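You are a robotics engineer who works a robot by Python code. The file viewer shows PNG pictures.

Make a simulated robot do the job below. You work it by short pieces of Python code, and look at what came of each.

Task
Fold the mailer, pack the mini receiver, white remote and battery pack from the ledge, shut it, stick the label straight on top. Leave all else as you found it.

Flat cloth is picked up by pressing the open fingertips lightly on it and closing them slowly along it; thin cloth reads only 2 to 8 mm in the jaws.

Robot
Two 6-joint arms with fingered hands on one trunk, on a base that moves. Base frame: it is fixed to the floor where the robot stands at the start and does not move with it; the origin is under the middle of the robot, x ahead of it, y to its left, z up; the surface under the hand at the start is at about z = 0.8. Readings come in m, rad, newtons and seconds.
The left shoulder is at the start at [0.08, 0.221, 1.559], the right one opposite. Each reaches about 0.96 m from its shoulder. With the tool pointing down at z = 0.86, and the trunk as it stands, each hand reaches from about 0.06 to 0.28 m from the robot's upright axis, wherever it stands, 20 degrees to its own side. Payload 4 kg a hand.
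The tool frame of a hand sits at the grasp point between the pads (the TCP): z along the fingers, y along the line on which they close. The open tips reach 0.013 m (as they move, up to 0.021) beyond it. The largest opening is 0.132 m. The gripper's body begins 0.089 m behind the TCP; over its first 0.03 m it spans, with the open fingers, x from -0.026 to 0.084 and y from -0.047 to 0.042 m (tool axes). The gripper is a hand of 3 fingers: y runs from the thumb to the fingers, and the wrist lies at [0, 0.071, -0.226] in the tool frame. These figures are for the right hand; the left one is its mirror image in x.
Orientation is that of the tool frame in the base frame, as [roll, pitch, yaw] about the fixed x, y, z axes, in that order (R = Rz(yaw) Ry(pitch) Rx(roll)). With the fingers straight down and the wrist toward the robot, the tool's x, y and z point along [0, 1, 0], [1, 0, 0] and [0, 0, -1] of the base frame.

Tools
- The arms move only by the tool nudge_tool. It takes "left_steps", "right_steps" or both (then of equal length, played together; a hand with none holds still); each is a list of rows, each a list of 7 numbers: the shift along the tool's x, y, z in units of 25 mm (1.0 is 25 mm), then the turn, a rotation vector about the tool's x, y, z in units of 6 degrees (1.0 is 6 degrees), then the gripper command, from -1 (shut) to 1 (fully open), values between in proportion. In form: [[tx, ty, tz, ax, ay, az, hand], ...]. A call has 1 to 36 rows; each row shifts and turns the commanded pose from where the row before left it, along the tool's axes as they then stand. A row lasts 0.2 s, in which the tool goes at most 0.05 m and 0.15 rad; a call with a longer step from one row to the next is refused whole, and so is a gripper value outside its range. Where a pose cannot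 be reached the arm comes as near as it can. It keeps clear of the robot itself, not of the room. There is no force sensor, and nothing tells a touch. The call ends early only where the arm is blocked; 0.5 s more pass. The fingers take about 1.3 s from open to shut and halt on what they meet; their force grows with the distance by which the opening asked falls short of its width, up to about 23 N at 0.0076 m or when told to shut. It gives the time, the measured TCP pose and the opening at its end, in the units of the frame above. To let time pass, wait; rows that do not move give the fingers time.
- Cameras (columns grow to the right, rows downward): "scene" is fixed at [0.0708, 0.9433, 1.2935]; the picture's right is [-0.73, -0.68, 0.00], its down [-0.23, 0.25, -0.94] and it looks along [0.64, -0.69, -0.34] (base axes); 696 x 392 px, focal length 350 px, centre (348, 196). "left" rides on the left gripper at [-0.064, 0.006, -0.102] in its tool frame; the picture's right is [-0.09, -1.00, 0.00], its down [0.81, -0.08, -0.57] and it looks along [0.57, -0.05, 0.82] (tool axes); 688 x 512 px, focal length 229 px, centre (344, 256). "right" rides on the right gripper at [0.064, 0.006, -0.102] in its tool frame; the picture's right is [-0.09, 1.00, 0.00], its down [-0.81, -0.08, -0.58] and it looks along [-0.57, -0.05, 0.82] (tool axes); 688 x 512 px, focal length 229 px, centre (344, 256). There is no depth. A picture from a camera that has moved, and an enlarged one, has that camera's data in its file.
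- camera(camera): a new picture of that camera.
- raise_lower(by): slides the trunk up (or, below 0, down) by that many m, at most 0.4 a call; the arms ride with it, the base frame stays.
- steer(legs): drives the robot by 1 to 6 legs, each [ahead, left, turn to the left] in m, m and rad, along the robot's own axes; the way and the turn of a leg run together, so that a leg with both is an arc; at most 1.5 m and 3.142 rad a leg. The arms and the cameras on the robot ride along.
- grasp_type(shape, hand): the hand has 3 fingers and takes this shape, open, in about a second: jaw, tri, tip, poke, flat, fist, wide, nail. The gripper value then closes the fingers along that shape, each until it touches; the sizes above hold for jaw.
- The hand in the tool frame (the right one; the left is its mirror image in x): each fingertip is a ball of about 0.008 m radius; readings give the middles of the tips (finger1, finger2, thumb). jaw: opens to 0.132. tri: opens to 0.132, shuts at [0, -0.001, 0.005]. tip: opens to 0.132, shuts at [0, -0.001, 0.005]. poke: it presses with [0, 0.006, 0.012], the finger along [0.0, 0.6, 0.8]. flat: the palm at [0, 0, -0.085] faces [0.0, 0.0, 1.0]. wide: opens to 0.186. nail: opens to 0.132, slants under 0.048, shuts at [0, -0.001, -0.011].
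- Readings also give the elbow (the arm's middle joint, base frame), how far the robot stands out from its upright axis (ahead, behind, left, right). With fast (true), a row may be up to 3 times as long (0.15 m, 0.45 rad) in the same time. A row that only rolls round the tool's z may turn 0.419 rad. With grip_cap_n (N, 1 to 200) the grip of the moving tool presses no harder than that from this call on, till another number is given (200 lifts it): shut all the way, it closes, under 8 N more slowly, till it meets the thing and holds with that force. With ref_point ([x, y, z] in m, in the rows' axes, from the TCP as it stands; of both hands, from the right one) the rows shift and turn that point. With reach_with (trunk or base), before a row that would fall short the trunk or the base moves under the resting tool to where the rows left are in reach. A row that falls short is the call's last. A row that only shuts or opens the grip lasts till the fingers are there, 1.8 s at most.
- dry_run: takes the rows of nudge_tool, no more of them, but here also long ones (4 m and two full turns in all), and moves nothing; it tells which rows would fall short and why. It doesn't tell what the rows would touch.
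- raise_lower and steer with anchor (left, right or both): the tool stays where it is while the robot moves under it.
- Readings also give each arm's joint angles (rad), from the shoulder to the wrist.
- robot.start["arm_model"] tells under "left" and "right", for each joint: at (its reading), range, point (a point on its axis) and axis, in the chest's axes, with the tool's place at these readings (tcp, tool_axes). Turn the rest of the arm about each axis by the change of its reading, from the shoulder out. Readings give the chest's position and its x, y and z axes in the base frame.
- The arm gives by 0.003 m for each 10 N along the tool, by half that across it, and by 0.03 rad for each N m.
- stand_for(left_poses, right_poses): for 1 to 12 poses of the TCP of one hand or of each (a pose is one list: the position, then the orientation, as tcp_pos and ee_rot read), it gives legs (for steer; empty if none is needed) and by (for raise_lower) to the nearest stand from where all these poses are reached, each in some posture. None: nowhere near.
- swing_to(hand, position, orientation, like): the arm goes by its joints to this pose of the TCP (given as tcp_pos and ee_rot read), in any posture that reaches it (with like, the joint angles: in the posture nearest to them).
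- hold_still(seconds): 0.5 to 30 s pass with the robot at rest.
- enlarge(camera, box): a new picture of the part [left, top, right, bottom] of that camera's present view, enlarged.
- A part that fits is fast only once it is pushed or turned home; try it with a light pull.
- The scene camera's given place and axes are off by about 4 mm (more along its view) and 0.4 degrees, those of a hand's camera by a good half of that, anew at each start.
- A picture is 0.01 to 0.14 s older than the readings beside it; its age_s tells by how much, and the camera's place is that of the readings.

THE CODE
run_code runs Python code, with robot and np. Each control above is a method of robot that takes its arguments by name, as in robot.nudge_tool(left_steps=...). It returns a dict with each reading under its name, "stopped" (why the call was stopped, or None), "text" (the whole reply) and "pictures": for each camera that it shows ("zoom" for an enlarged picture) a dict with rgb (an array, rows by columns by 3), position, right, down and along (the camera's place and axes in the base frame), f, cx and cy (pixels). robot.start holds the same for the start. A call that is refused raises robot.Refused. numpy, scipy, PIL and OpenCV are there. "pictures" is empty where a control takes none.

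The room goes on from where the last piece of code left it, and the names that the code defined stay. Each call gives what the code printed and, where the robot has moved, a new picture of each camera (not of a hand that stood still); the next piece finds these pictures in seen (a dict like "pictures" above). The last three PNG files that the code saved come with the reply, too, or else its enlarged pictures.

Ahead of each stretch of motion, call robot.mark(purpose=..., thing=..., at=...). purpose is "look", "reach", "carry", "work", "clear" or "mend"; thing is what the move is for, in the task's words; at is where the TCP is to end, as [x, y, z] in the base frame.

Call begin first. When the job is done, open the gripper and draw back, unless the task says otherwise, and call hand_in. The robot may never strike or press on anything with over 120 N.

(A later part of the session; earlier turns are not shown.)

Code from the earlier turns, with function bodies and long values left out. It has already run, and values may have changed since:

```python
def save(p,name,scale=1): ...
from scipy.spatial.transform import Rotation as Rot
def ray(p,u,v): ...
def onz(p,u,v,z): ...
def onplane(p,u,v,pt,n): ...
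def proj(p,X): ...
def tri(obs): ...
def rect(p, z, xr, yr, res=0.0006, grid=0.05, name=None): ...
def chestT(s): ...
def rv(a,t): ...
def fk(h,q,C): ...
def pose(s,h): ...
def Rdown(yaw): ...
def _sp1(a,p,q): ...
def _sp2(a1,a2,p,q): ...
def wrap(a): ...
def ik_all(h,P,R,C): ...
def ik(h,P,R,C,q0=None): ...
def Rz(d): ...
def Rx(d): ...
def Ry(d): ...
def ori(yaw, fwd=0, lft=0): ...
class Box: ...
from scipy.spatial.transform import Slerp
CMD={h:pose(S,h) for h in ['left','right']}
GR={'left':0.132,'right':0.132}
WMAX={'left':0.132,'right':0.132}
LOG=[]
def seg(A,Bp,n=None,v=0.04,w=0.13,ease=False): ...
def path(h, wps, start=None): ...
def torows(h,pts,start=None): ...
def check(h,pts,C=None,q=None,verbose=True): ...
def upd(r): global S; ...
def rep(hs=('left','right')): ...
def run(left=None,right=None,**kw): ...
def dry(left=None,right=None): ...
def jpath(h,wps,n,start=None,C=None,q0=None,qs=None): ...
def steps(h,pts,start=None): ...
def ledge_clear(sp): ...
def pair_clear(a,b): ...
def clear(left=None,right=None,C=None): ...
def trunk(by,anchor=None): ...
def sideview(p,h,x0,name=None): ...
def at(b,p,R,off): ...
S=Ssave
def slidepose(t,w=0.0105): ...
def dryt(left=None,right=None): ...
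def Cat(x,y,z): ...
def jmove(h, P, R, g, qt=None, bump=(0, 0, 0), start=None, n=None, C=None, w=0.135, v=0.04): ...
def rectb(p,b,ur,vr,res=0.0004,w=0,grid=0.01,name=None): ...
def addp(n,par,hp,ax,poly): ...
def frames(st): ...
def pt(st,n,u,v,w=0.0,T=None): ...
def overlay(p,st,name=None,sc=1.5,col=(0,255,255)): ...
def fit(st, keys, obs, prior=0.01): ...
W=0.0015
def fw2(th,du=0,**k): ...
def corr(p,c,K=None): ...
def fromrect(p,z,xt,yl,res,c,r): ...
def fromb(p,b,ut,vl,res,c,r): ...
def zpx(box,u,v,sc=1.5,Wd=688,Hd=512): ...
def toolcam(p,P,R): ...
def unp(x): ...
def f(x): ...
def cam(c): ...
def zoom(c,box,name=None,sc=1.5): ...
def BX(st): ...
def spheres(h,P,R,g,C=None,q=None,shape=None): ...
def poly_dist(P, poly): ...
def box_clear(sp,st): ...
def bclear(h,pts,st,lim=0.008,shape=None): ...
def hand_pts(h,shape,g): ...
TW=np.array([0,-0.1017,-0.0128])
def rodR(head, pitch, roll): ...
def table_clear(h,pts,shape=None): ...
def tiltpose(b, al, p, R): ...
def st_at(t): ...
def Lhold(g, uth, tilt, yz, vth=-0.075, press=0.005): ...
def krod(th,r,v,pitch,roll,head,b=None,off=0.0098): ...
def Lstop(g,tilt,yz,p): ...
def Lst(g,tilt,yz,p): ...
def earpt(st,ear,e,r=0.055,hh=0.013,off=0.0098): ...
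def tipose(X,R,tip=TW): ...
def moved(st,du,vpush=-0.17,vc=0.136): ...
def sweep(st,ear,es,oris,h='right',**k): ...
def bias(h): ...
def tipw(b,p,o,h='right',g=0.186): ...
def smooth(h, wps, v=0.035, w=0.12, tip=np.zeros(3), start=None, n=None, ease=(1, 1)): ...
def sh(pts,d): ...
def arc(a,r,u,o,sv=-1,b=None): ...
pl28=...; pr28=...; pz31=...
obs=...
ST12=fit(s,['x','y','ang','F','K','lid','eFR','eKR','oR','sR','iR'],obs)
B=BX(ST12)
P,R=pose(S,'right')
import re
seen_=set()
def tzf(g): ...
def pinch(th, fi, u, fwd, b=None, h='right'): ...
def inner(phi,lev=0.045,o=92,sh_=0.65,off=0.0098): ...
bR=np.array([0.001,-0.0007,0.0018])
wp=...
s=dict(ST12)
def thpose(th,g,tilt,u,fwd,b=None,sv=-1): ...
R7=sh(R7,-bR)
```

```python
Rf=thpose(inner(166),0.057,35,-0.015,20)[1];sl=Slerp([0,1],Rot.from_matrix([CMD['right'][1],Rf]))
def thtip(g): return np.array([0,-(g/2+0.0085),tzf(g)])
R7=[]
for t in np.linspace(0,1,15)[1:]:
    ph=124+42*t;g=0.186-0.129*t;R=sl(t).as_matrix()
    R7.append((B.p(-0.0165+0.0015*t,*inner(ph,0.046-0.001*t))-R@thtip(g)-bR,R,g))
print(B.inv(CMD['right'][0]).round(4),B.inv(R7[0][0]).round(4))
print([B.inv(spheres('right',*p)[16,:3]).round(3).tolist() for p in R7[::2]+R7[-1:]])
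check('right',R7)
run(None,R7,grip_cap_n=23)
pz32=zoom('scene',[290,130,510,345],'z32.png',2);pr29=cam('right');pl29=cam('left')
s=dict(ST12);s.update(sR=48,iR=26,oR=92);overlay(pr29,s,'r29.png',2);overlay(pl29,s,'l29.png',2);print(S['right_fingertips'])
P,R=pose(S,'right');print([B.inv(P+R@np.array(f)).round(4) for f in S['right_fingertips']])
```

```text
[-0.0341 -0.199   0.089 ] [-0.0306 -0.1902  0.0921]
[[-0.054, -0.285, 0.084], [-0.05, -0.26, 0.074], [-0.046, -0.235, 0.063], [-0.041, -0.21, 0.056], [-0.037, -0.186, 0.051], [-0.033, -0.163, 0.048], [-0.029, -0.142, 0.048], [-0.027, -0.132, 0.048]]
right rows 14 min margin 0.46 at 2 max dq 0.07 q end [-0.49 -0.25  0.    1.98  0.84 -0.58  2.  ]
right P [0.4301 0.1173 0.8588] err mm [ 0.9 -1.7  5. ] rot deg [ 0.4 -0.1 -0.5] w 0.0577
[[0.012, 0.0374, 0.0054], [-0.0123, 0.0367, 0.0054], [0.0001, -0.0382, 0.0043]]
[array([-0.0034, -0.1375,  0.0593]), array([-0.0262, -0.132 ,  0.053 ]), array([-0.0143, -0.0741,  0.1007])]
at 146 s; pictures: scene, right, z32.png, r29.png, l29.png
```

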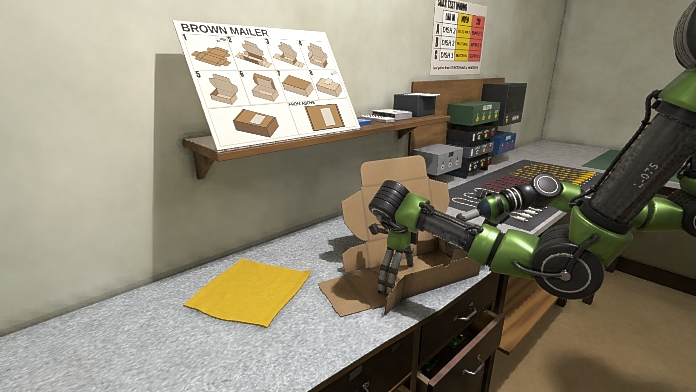

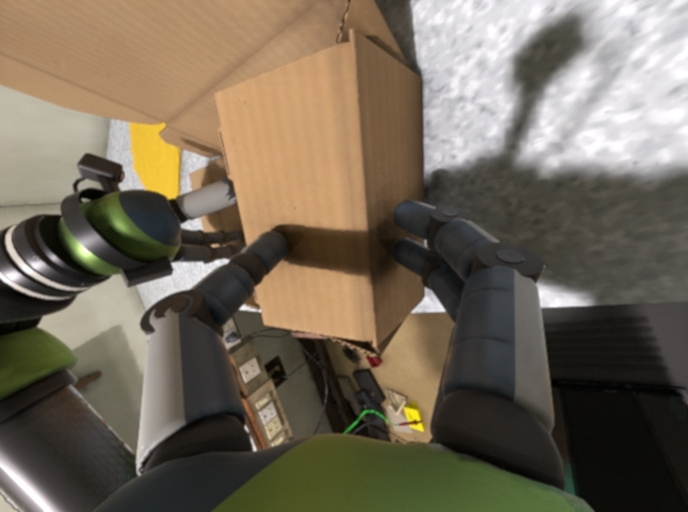

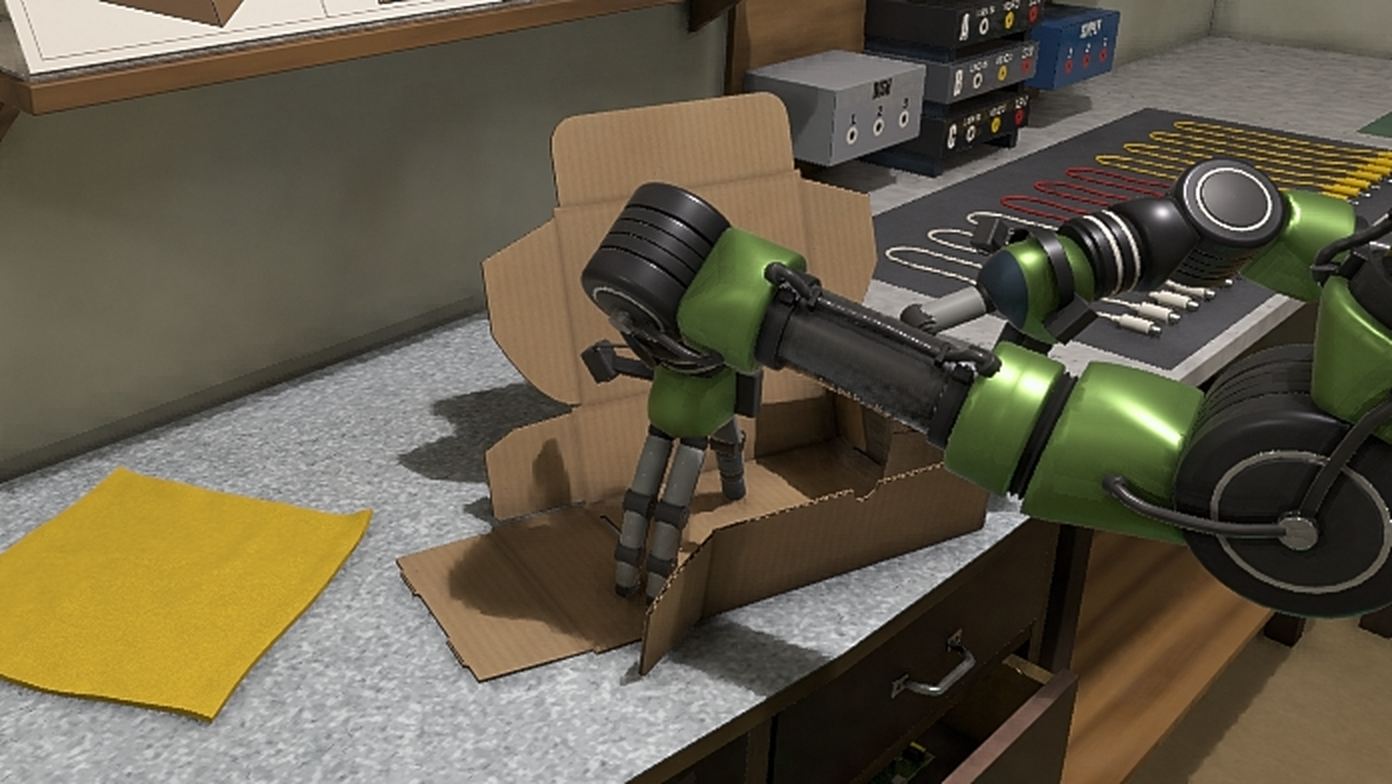

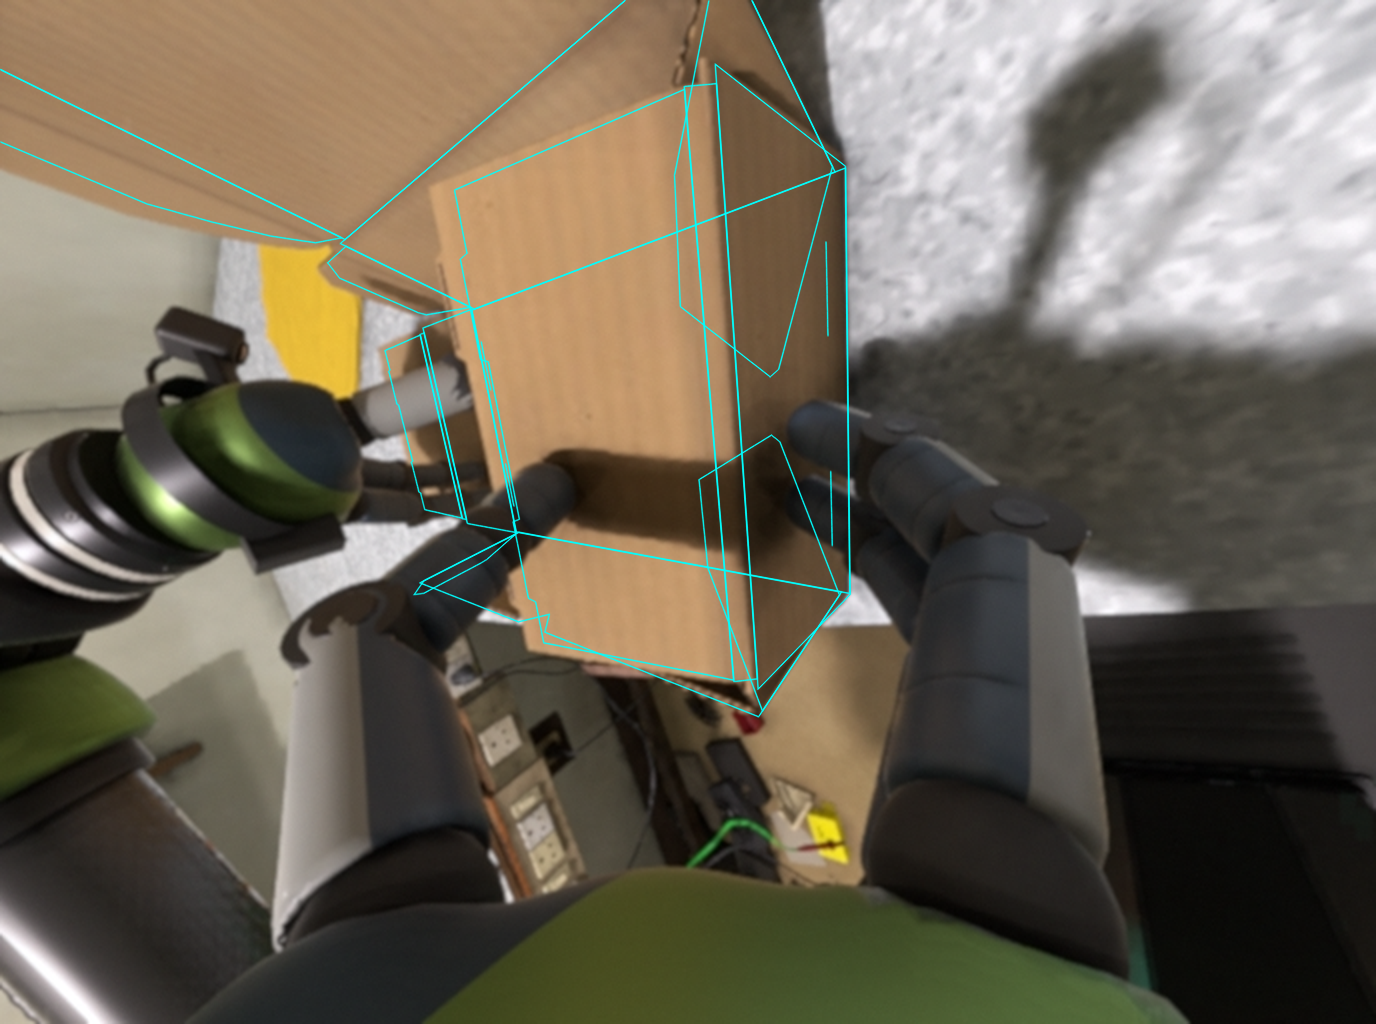

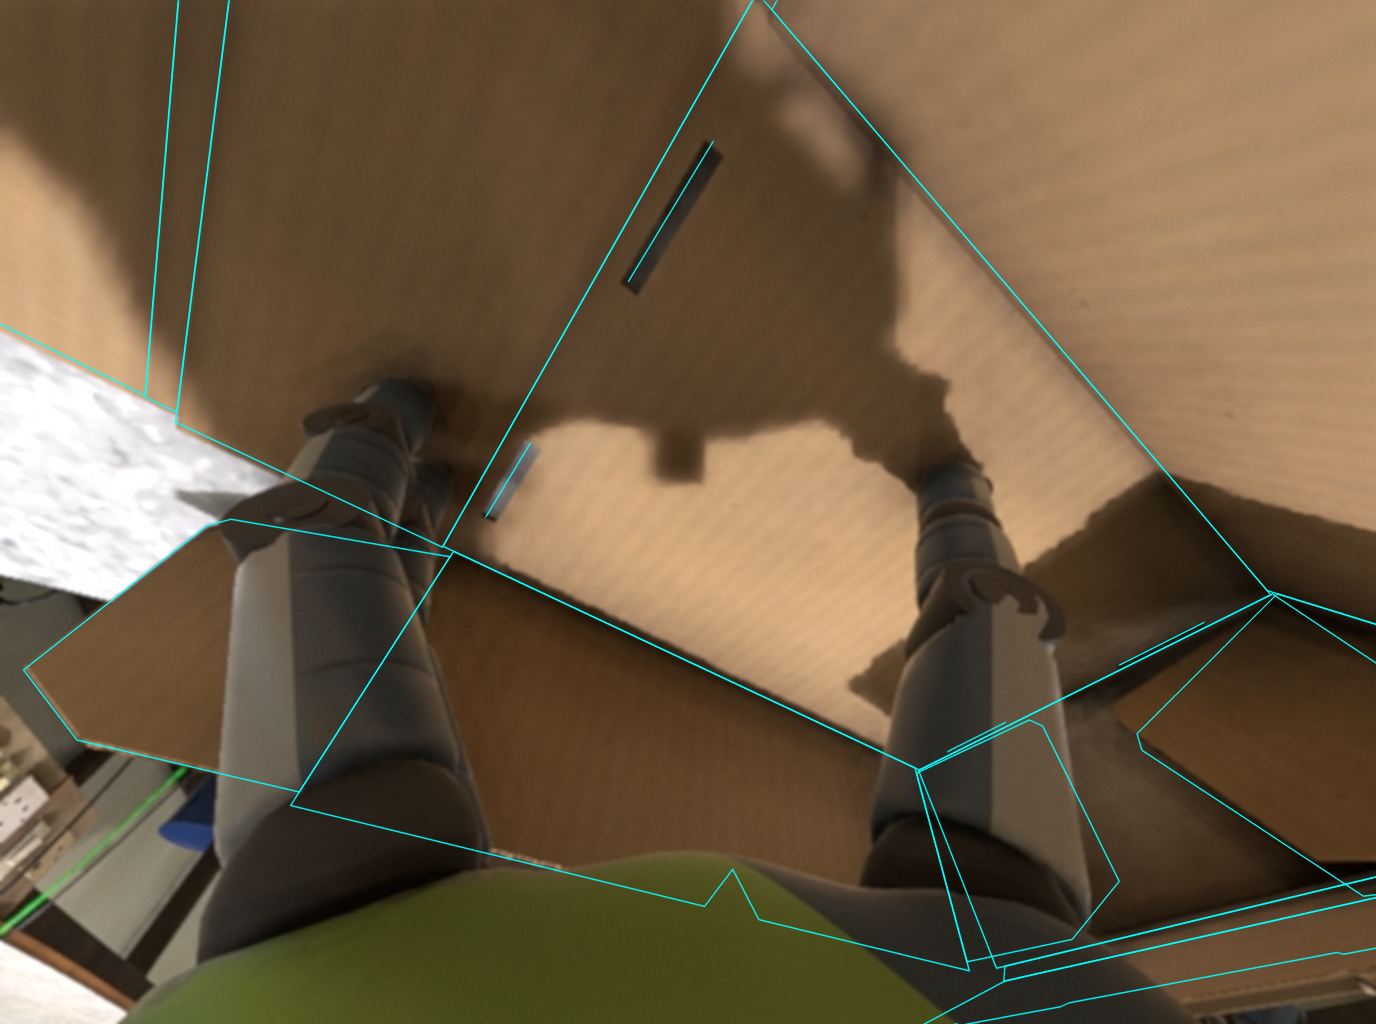

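```python
obs=[(pr29,2,'oR',(0.077,-0.196,-W),(710,60)),(pr29,2,'oR',(-0.077,-0.196,-W),(755,692)),(pr29,2,'iR',(0.071,-0.274,-W),(430,187)),(pr29,2,'iR',(-0.071,-0.274,-W),(529,649)),
(pr29,2,'oR',(-0.077,-0.123,-W),(848,597)),(pr29,2,'oR',(0.077,-0.123,-W),(843,152)),
(pl29,2,'eKR',(0.081,-0.191,W),(1114,706)),(pz32,2,'eKR',(0.081,-0.191,W),(864,444)),
(pz32,2,'F',(-0.1495,0.1195,0),(715,531)),(pz32,2,'K',(0.1495,0.112,W),(580,405)),(pz32,2,'lid',(0.298,0.109,W),(556,208)),(pz32,2,'lid',(0.298,-0.109,W),(799,170)),
(pl29,2,'base',(0.056,0.1165,W),(713,146)),(pl29,2,'base',(-0.056,0.1165,W),(488,518)),(pz32,2,'iL',(0.071,0.274,W),(398,559)),(pz32,2,'iL',(-0.071,0.274,W),(479,680))]
s=dict(ST12);s.update(sR=60,iR=10,oR=93,eKR=110)
ST13=fit(s,['x','y','ang','F','K','lid','eKR','oR','iR'],obs)
for n,q in (('eKR',(0.1435,-0.168)),('eKR',(0.1315,-0.192)),('sR',(0,-0.196)),('sR',(0,-0.203))): print(n,B.inv(pt(ST13,n,*q)).round(4))
za=zoom('right',[300,0,440,105],'za.png',1.5);zb=zoom('left',[516,330,688,512],'zb.png',1.5);zc=zoom('right',[300,290,420,380],'zc.png',1.5)
```

```text
{'x': 0.4855, 'y': 0.211, 'ang': -21.6, 'F': 80.6, 'K': 69.4, 'lid': 4.1, 'eKR': 112.3, 'oR': 93.9, 'iR': 7.2} res mm [0.4 1.7 0.9 0.5 2.7 3.6 2.1 2.3 0.3 1.7 3.4 2.8 1.1 0.6 1.7 0.1]
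eKR [ 0.0588 -0.101   0.077 ]
eKR [ 0.0338 -0.0919  0.0736]
sR [ 0.0008 -0.118   0.0713]
sR [ 0.0008 -0.1118  0.0744]
at 146 s; pictures: za.png, zb.png, zc.png
```

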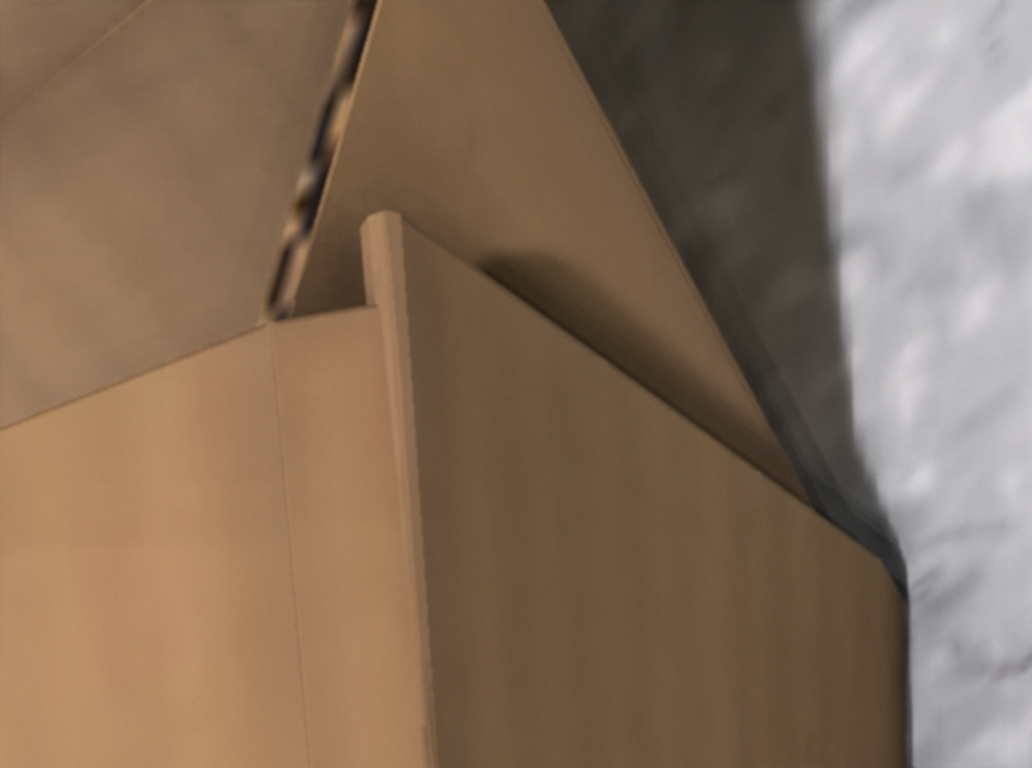

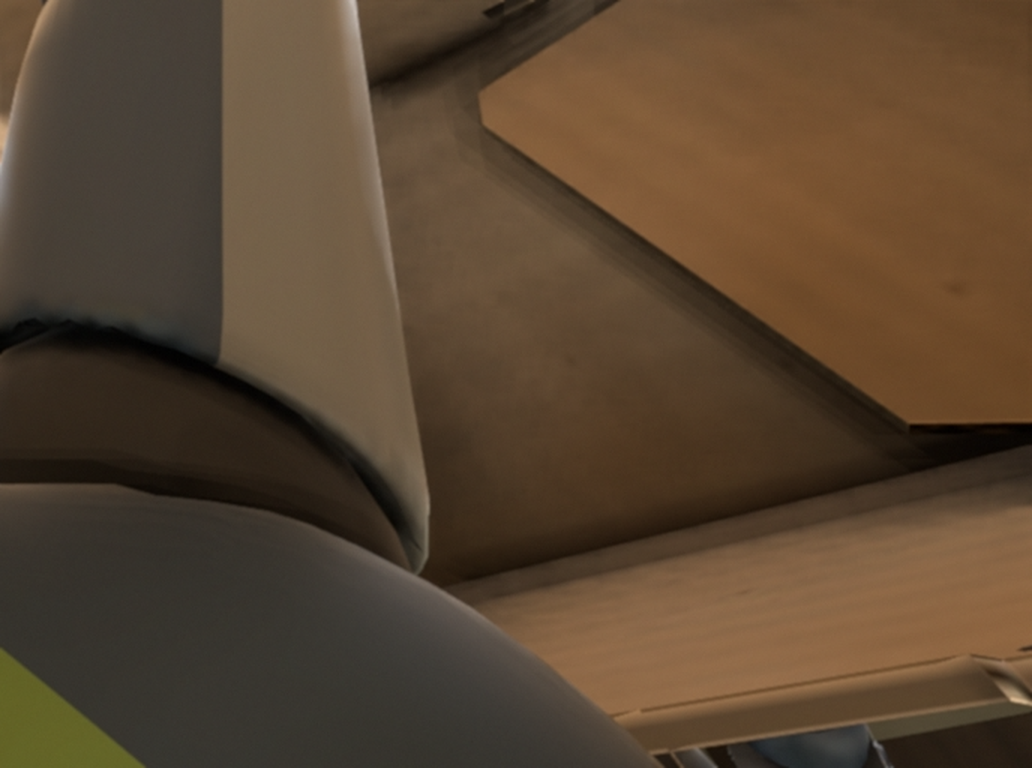

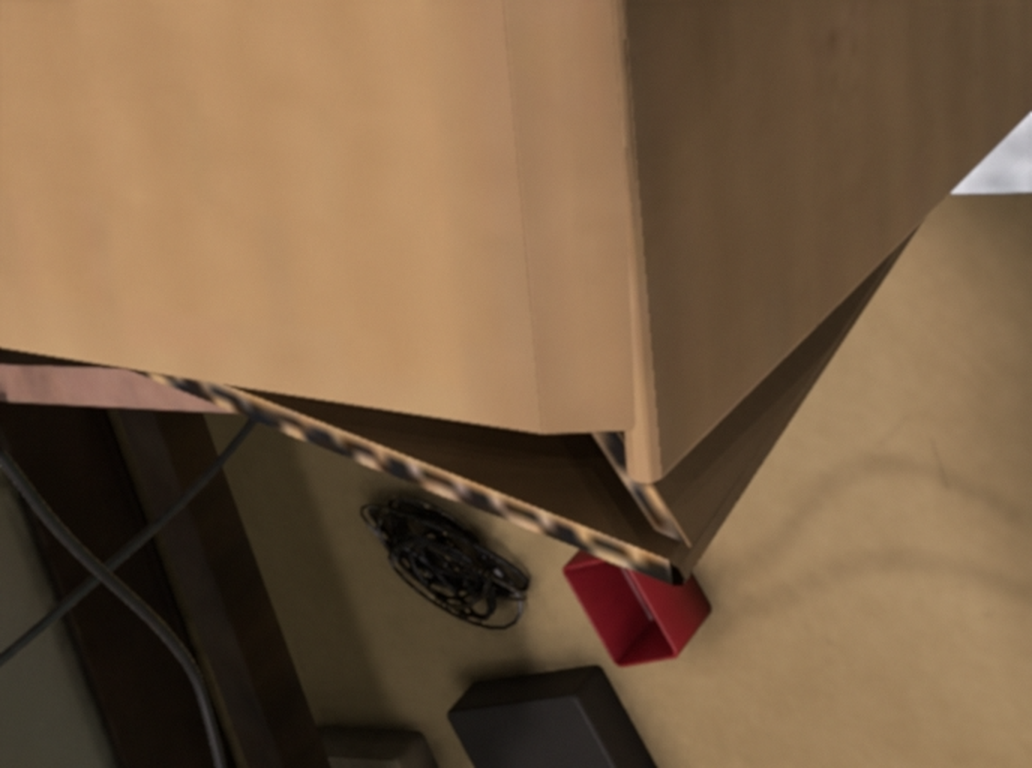

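```python
bR=np.array([0.0009,-0.0017,0.005])
def pw(L,u=-0.015,fwd=20,b=None,bb=None,h='right'):
    bb=bR if bb is None else bb
    out=[]
    for th,fi,*r in L:
        P,R,g=pinch(th,fi,r[1] if len(r)>1 else u,r[0] if r else fwd,b,h);out.append((P-bb,R,g))
    return out
wp=pw([((-0.083,0.102),(-0.1362,0.056)),((-0.0805,0.092),(-0.1362,0.054)),((-0.078,0.080),(-0.1362,0.051))])
print([round(p[2],4) for p in wp],GR['right'])
R8=path('right',[(wp[0][0],wp[0][1],None,dict(n=1))]);R8=[(wp[0][0]*0.5+CMD['right'][0]*0.5,wp[0][1],wp[0][2]),wp[0]]+seg(wp[0],(wp[1][0],wp[1][1],wp[0][2]),n=2)
R8+=[(p,r,wp[2][2]) for p,r,g in seg(R8[-1],wp[2],n=3)]
print([round(p[2],4) for p in R8]);check('right',R8)
run(None,R8)
def looks(k,s):
    z=zoom('scene',[290,130,510,345],'z%d.png'%k,2);r=cam('right');l=cam('left');overlay(r,s,'r%d.png'%k,2);overlay(l,s,'l%d.png'%k,2)
    return z,r,l
def tips(h,b=None):
    P,R=pose(S,h);print(h,S[h+'_gripper_width'],[(b or B).inv(P+R@np.array(f)).round(4).tolist() for f in S[h+'_fingertips']])
s=dict(ST13);s.update(oR=89,sR=88,iR=3,K=80,eKR=105,eFR=92)
pz33,pr33,pl33=looks(33,s);tips('right')
```

```text
[np.float64(0.0533), np.float64(0.0504), np.float64(0.048)] 0.056999999999999995
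[np.float64(0.0533), np.float64(0.0533), np.float64(0.0533), np.float64(0.0533), np.float64(0.048), np.float64(0.048), np.float64(0.048)]
right rows 7 min margin 0.58 at 5 max dq 0.29 q end [-0.53 -0.2   0.    1.98  0.58 -0.69  2.2 ]
right P [0.4292 0.116  0.8522] err mm [ 0.8 -1.7 10.9] rot deg [ 1.5 -0.9 -0.5] w 0.0498
right 0.0498 [[-0.0037, -0.1365, 0.0593], [-0.0262, -0.1333, 0.0526], [-0.0157, -0.0772, 0.0893]]
at 149 s; pictures: scene, right, z33.png, r33.png, l33.png
```

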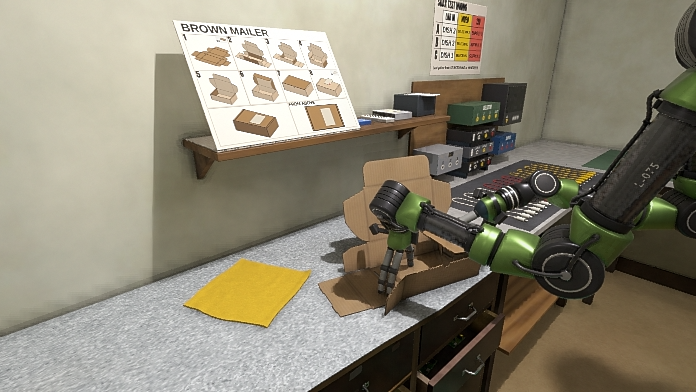

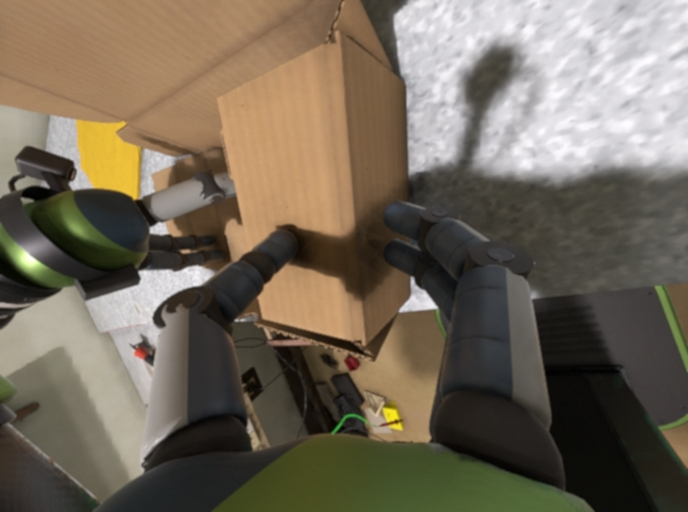

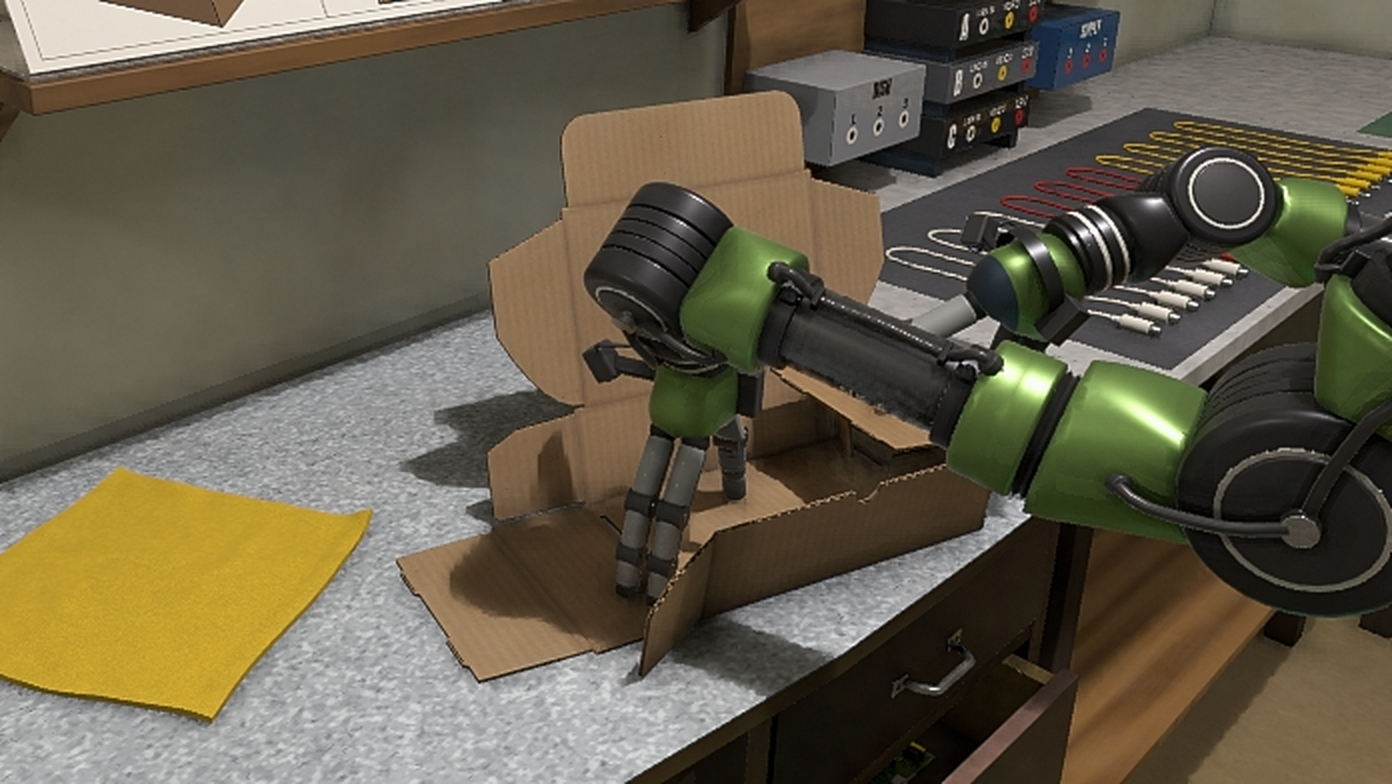

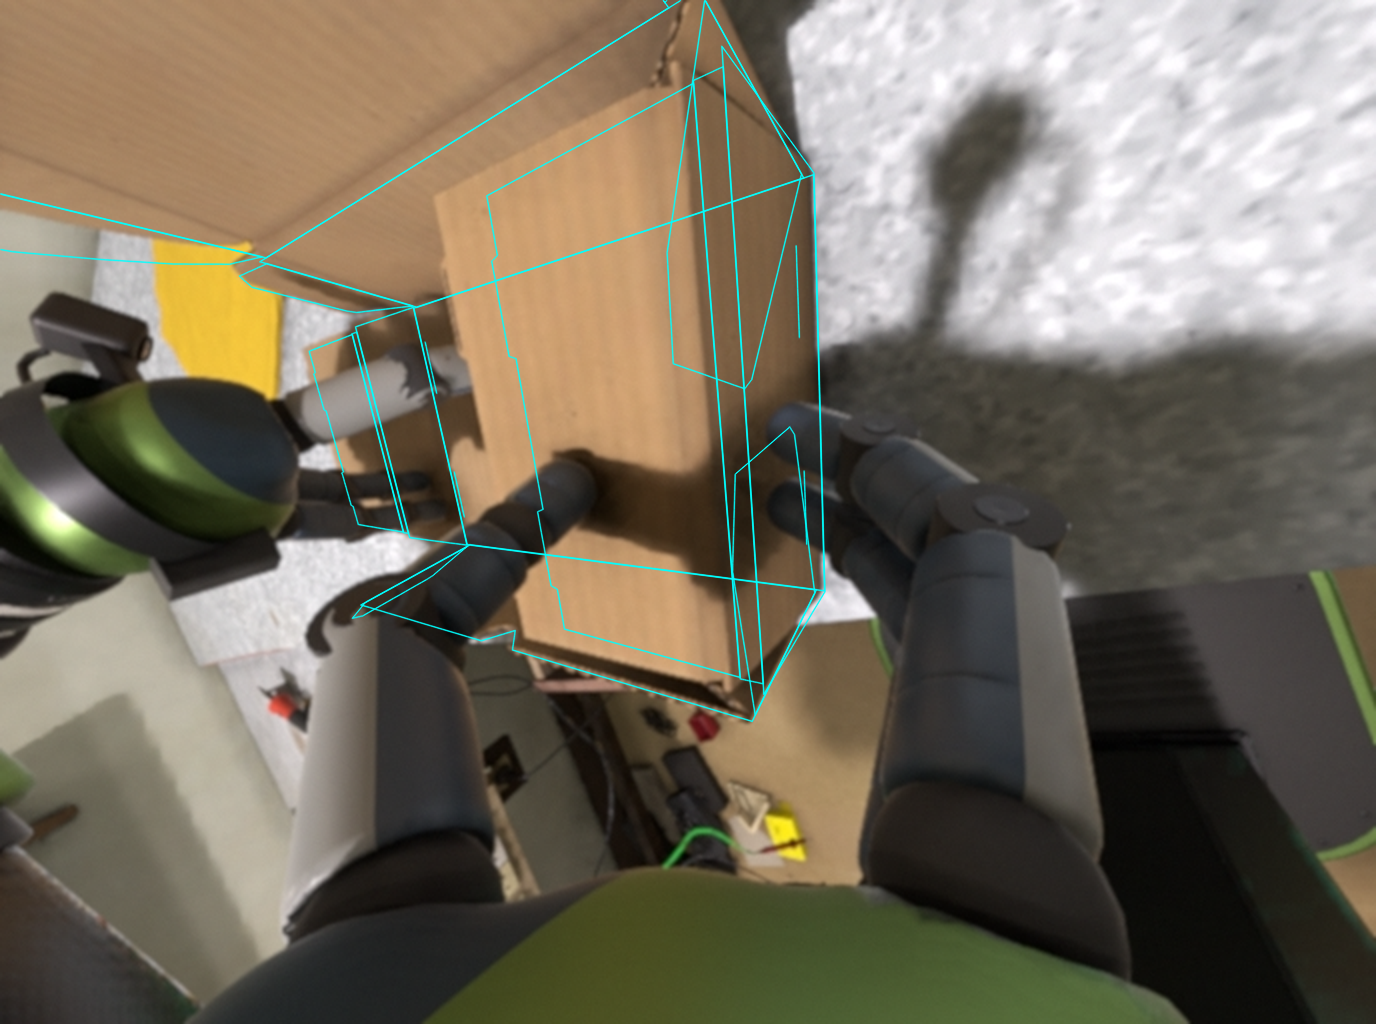

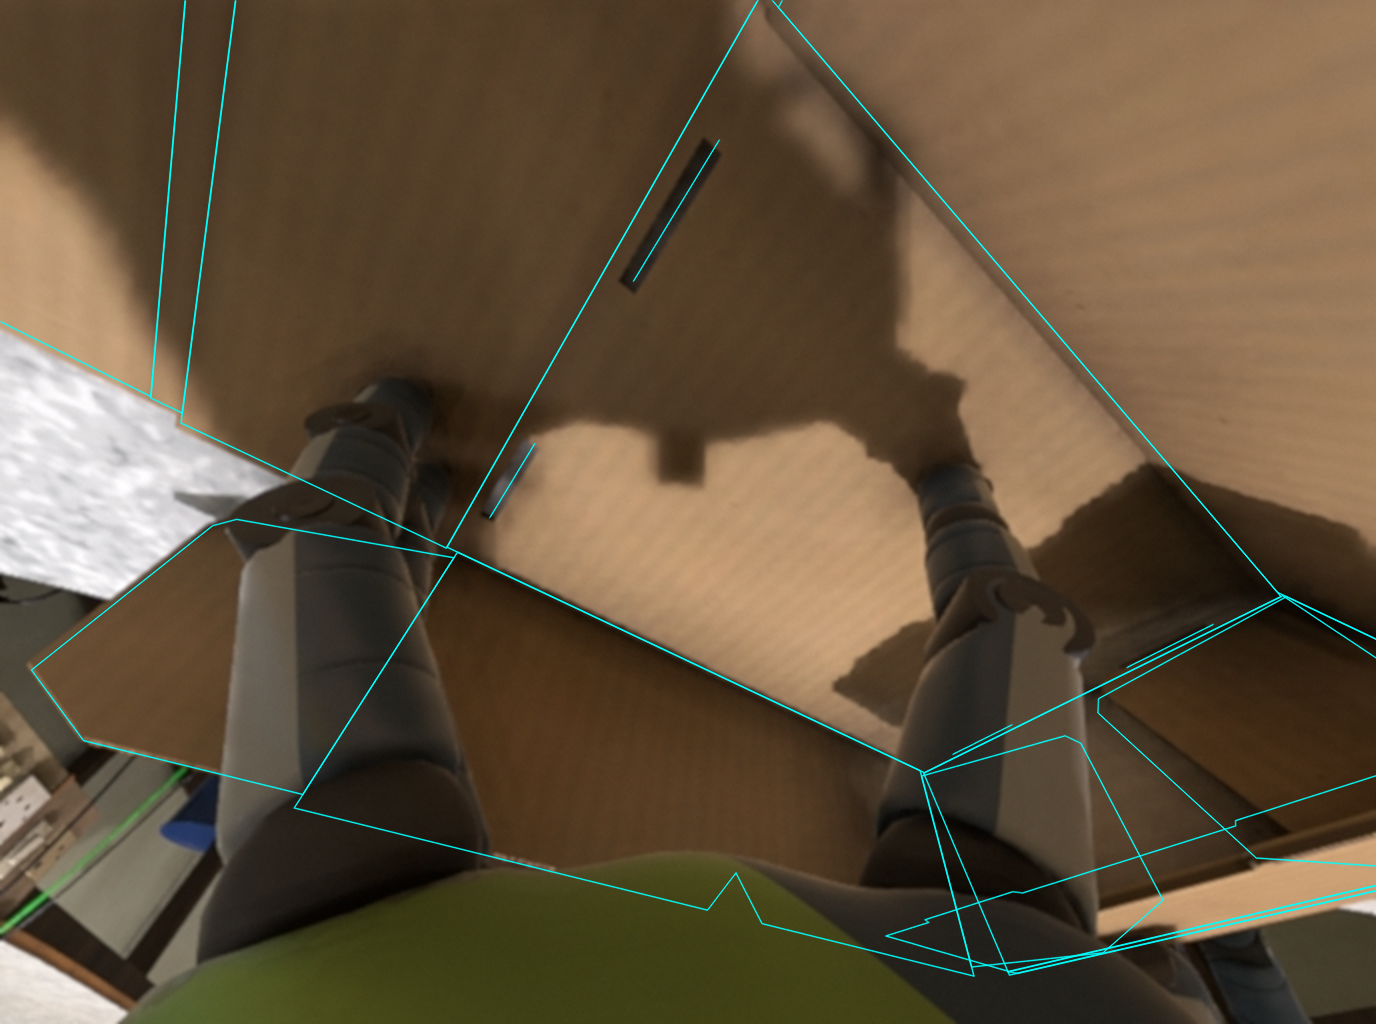

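```python
obs=[(pr33,2,'oR',(0.077,-0.196,-W),(679,61)),(pr33,2,'oR',(-0.077,-0.196,-W),(732,690)),(pr33,2,'iR',(0.071,-0.274,-W),(436,196)),(pr33,2,'iR',(-0.071,-0.274,-W),(527,638)),
(pr33,2,'oR',(-0.077,-0.123,-W),(823,593)),(pr33,2,'oR',(0.077,-0.123,-W),(812,165)),
(pz33,2,'eKR',(0.081,-0.191,W),(847,456)),(pl33,2,'eKR',((0.085,-0.192,0),(0.13,-0.192,0)),(1200,762)),
(pz33,2,'F',(-0.1495,0.1195,0),(716,532)),(pz33,2,'K',(0.1495,0.112,W),(583,405)),(pz33,2,'lid',(0.298,0.109,W),(565,208)),(pz33,2,'lid',(0.298,-0.109,W),(806,169)),(pz33,2,'tuck',((0.365,0.09,W),(0.365,-0.09,W)),(680,103)),
(pl33,2,'base',(0.056,0.1165,W),(712,146)),(pl33,2,'base',(-0.056,0.1165,W),(488,518)),(pz33,2,'iL',(0.071,0.274,W),(398,559)),(pz33,2,'iL',(-0.071,0.274,W),(479,680))]
s=dict(ST13);s.update(sR=72,iR=4,oR=94,eKR=120,K=73)
ST14=fit(s,['x','y','ang','F','K','lid','tuck','eKR','oR','sR'],obs);ST14['eFR']=115;B=BX(ST14)
se=dict(ST14);se.update(K=88,lid=24)
res=[]
for who in ['thumb','fing']:
  for yaw in range(0,181,15):
    for fw in [10,25,40,55,70]:
      for lf in [0,-20,-40,-60]:
        R=Rz(ST14['ang'])@ori(yaw,fw,lf);g=0.07;tip=np.array([0,(-1 if who=='thumb' else 1)*(g/2+0.0085),0.0045]);ok=[]
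        for st_ in (ST14,se):
            X=pt(st_,'tuck',0.325,0.085,-0.0098 if who=='thumb' else -0.016);P=X-R@tip
            q,m=ik('left',P,R,chestT(S),np.array(S['left_joint angles']))
            if m<0.15: break
            sp=spheres('left',P,R,g,q=q);keep=np.ones(len(sp),bool);keep[[25,33] if who=='thumb' else [7,15,16,24]]=False
            c=box_clear(sp[keep],st_);n=min(c,key=lambda k:c[k][0]);ok.append((c[n][0],n,m))
        if len(ok)==2 and min(o[0] for o in ok)>-0.002: res.append((round(min(o[0] for o in ok)*1000,1),who,yaw,fw,lf,round(min(o[2] for o in ok),2),q.round(1).tolist()))
for r in sorted(res,reverse=True)[:25]: print(r)
```

```text
{'x': 0.4857, 'y': 0.2113, 'ang': -21.5, 'F': 79.8, 'K': 74.7, 'lid': 0.9, 'tuck': -3.1, 'eKR': 122.0, 'oR': 97.4, 'sR': 72.4} res mm [1.2 1.6 0.1 0.9 1.9 2.4 0.8 1.5 0.6 2.8 2.7 2.8 1.  1.5 0.3 2.1 0.3]
(np.float64(1.3), 'thumb', 165, 10, -60, np.float64(0.23), [0.5, 0.4, 0.0, 1.5, 1.5, -1.7, 2.8])
(np.float64(-1.8), 'thumb', 180, 25, -60, np.float64(0.21), [0.5, 0.3, 0.0, 1.6, 1.5, -1.6, 2.8])
at 149 s; pictures: none, as the robot has not moved
```

```python
def hook(st_,R,g,s_=0.340,v=0.03):
    tip=np.array([0,-(g/2+0.0085),0.0045]);A=hand_pts('left','jaw',g)
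    for off in np.arange(0.0098,0.06,0.001):
        P=pt(st_,'tuck',s_,v,-off)-R@tip;sp=np.c_[A[:,:3]@R.T+P,A[:,3]]
        if box_clear(sp[25:34],st_)['tuck'][0]>0: break
    return P,off
for yaw in [130,145,160,175]:
  for fw in [25,35,45,55]:
    for g in [0.07]:
        R=Rz(ST14['ang'])@ori(yaw,fw);o=[]
        for st_ in (ST14,se):
            P,off=hook(st_,R,g);q,m=ik('left',P,R,chestT(S),np.array(S['left_joint angles']));sp=spheres('left',P,R,g,q=q)
            c=box_clear(np.r_[sp[:25],sp[34:]],st_);n=min(c,key=lambda k:c[k][0]);o.append((round(off*1000),round(float(m),2),n,round(c[n][0]*1000),round(ledge_clear(sp)*1000),round(pair_clear(sp,spheres('right',*CMD['right'],0.05))*1000),q.round(1).tolist()))
        print(yaw,fw,o)
```

```text
130 25 [(26, 0.46, 'tuck', -1, 55, 156, [0.1, 0.5, 0.0, 1.7, 0.8, -1.5, 2.0]), (10, 0.25, 'tuck', 27, 199, 154, [0.2, 0.2, 0.0, 2.2, 1.0, -1.8, 2.0])]
130 35 [(37, 0.63, 'tuck', -9, 63, 158, [0.1, 0.4, 0.0, 1.8, 0.9, -1.4, 1.8]), (11, 0.34, 'tuck', 24, 216, 155, [0.3, 0.1, 0.0, 2.2, 1.0, -1.6, 1.9])]
130 45 [(60, 0.81, 'lid', -8, 60, 155, [0.1, 0.3, 0.0, 1.7, 1.1, -1.2, 1.6]), (16, 0.35, 'tuck', 16, 212, 158, [0.3, 0.0, 0.0, 2.2, 1.2, -1.5, 1.7])]
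130 55 [(60, 0.89, 'lid', -7, 75, 153, [0.1, 0.3, 0.0, 1.7, 1.2, -1.1, 1.4]), (22, 0.4, 'tuck', 6, 206, 161, [0.3, -0.1, 0.0, 2.2, 1.3, -1.3, 1.5])]
145 25 [(24, 0.61, 'lid', 14, 74, 153, [0.0, 0.4, 0.0, 1.8, 0.7, -1.4, 2.2]), (10, 0.29, 'tuck', 45, 213, 154, [0.2, 0.1, 0.0, 2.3, 0.9, -1.6, 2.2])]
145 35 [(30, 0.71, 'lid', 0, 79, 157, [0.1, 0.3, 0.0, 1.9, 0.8, -1.2, 2.1]), (10, 0.28, 'tuck', 42, 216, 148, [0.3, 0.0, 0.0, 2.3, 1.0, -1.4, 2.1])]
145 45 [(60, 0.82, 'lid', -7, 68, 146, [0.1, 0.3, 0.0, 1.8, 1.0, -1.0, 1.8]), (13, 0.3, 'tuck', 35, 215, 143, [0.3, -0.1, 0.0, 2.3, 1.1, -1.3, 1.9])]
145 55 [(60, 0.85, 'lid', -11, 76, 143, [0.1, 0.2, 0.0, 1.7, 1.2, -0.9, 1.6]), (20, 0.37, 'tuck', 22, 208, 141, [0.3, -0.2, 0.0, 2.2, 1.3, -1.1, 1.6])]
160 25 [(22, 0.51, 'lid', 26, 74, 148, [0.0, 0.3, 0.0, 1.9, 0.6, -1.3, 2.5]), (10, 0.23, 'tuck', 58, 211, 137, [0.2, 0.1, 0.0, 2.3, 0.7, -1.5, 2.5])]
160 35 [(29, 0.65, 'lid', 10, 77, 149, [0.0, 0.2, 0.0, 1.9, 0.7, -1.1, 2.4]), (10, 0.22, 'tuck', 55, 215, 128, [0.2, -0.1, 0.0, 2.3, 0.8, -1.2, 2.3])]
160 45 [(43, 0.71, 'lid', -8, 75, 142, [0.0, 0.2, 0.0, 1.9, 0.9, -0.8, 2.1]), (12, 0.26, 'tuck', 48, 216, 122, [0.2, -0.2, 0.0, 2.3, 1.0, -1.1, 2.1])]
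160 55 [(60, 0.82, 'lid', -11, 73, 130, [0.0, 0.2, 0.0, 1.7, 1.2, -0.7, 1.8]), (18, 0.33, 'lid', 35, 209, 118, [0.3, -0.2, 0.0, 2.2, 1.3, -0.9, 1.8])]
175 25 [(21, 0.21, 'lid', 33, 73, 140, [-0.1, 0.3, 0.0, 2.0, 0.4, -1.2, 2.8]), (10, 0.18, 'tuck', 66, 209, 119, [0.1, -0.0, 0.0, 2.4, 0.5, -1.3, 2.7])]
175 35 [(28, 0.31, 'lid', 16, 76, 140, [-0.0, 0.2, 0.0, 2.0, 0.5, -0.9, 2.7]), (10, 0.18, 'tuck', 63, 214, 109, [0.1, -0.1, 0.0, 2.4, 0.6, -1.1, 2.6])]
175 45 [(41, 0.49, 'lid', -9, 75, 131, [-0.0, 0.1, 0.0, 1.9, 0.6, -0.7, 2.5]), (11, 0.22, 'tuck', 56, 216, 102, [0.2, -0.2, 0.0, 2.3, 0.8, -0.9, 2.4])]
175 55 [(60, 0.78, 'lid', -8, 71, 112, [-0.0, 0.1, 0.0, 1.8, 1.0, -0.5, 2.1]), (17, 0.3, 'lid', 43, 210, 97, [0.2, -0.3, 0.0, 2.3, 1.2, -0.7, 2.1])]
at 149 s; pictures: none, as the robot has not moved
```

```python
Rk=Rz(ST14['ang'])@ori(150,24);g=0.07
def stt(**k): s=dict(ST14);s.update(k);return s
P0,_=hook(ST14,Rk,g);ub=Rz(ST14['ang'])@np.array([1,0,0.])
PL,RL=CMD['left']
wp=[(PL+[0,0,0.03],RL,0.132),(B.p(-0.005,0.075,0.11),Rz(ST14['ang'])@ori(128,8),0.11),(B.p(0.035,0.055,0.23),Rz(ST14['ang'])@ori(142,20),0.085),(P0-0.04*ub+[0,0,0.036],Rk,g),(P0+0.008*ub+[0,0,0.034],Rk,g),(P0+0.008*ub,Rk,g)]
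L2=[(PL,RL,0.132)]*2+smooth('left',wp,v=0.035)
states=[stt(K=75,lid=3),stt(K=77,lid=10),stt(K=82,lid=17),stt(K=87,lid=22)]
L3=smooth('left',[(hook(s,Rk,g)[0],Rk,g) for s in states],v=0.016,start=L2[-1])
check('left',L2+L3);bclear('left',L2[5:],ST14,lim=0.015);print([round(p[2],3) for p in L2])
PR,RR=CMD['right'];R9=seg((PR,RR,GR['right']),(PR+[0,0,0.0105]+B.pose((0,0,0),np.eye(3))[1]@np.array([0,-0.001,0]),RR,GR['right']),n=3)
clear(L2+L3,R9);bclear('right',R9[-1:],states[-1],lim=0.02)
print(dryt(L2+L3,R9+[R9[-1]]*(len(L2+L3)-3)))
```

```text
left rows 25 min margin 0.24 at 3 max dq 0.13 q end [ 0.18  0.13  0.    2.27  0.78 -1.57  2.34]
left near: {'lid': '12mm row8 sph7', 'tuck': '2mm row6 sph25'}
[0.132, 0.132, 0.132, 0.125, 0.115, 0.106, 0.1, 0.093, 0.086, 0.079, 0.071, 0.07, 0.07, 0.07]
clear ledgeL,ledgeR,pair,zL,zR [0.062 0.299 0.091 0.771 0.811] at [12  2  2  0  0]
right near: {'eFR': '14mm row0 sph25', 'dR': '7mm row0 sph4', 'oR': '9mm row0 sph16', 'sR': '17mm row0 sph7', 'iR': '-1mm row0 sph33'}
every row is in reach
at 149 s; pictures: scene
```

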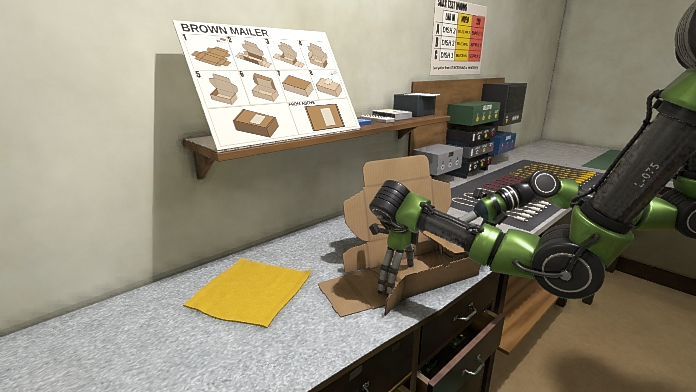

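```python
wp=[(PL+[0,0,0.03],RL,0.132),(B.p(-0.005,0.075,0.11),Rz(ST14['ang'])@ori(128,8),0.11),(B.p(0.025,0.055,0.23),Rz(ST14['ang'])@ori(142,20),0.085),(P0-0.055*ub+[0,0,0.042],Rk,g),(P0+0.006*ub+[0,0,0.038],Rk,g),(P0+0.008*ub,Rk,g)]
L2=[(PL,RL,0.132)]*2+smooth('left',wp,v=0.033)
L3=smooth('left',[(hook(s,Rk,g)[0],Rk,g) for s in states],v=0.016,start=L2[-1])
check('left',L2+L3);bclear('left',L2[5:],ST14,lim=0.015)
robot.mark(purpose='work',thing='mailer: draw lid forward to stand the back wall upright',at=L3[-1][0].tolist())
run(L2+L3,R9)
s=stt(K=87,lid=22,oR=91,eKR=95,eFR=95);pz34,pr34,pl34=looks(34,s);tips('right')
```

```text
left rows 27 min margin 0.24 at 3 max dq 0.11 q end [ 0.18  0.13  0.    2.27  0.78 -1.57  2.34]
left near: {'lid': '12mm row10 sph7', 'tuck': '5mm row7 sph33'}
left P [0.4985 0.2625 1.0212] err mm [-0.3  0.7  0.5] rot deg [ 0.2 -0.4 -0.1] w 0.0699
right P [0.4308 0.1172 0.8566] err mm [2.8 0.4 4.8] rot deg [ 0.4 -0.1 -0.6] w 0.049
right 0.049 [[-0.004, -0.1355, 0.0643], [-0.0264, -0.1324, 0.0576], [-0.0147, -0.0766, 0.0912]]
at 155 s; pictures: scene, left, z34.png, r34.png, l34.png
```

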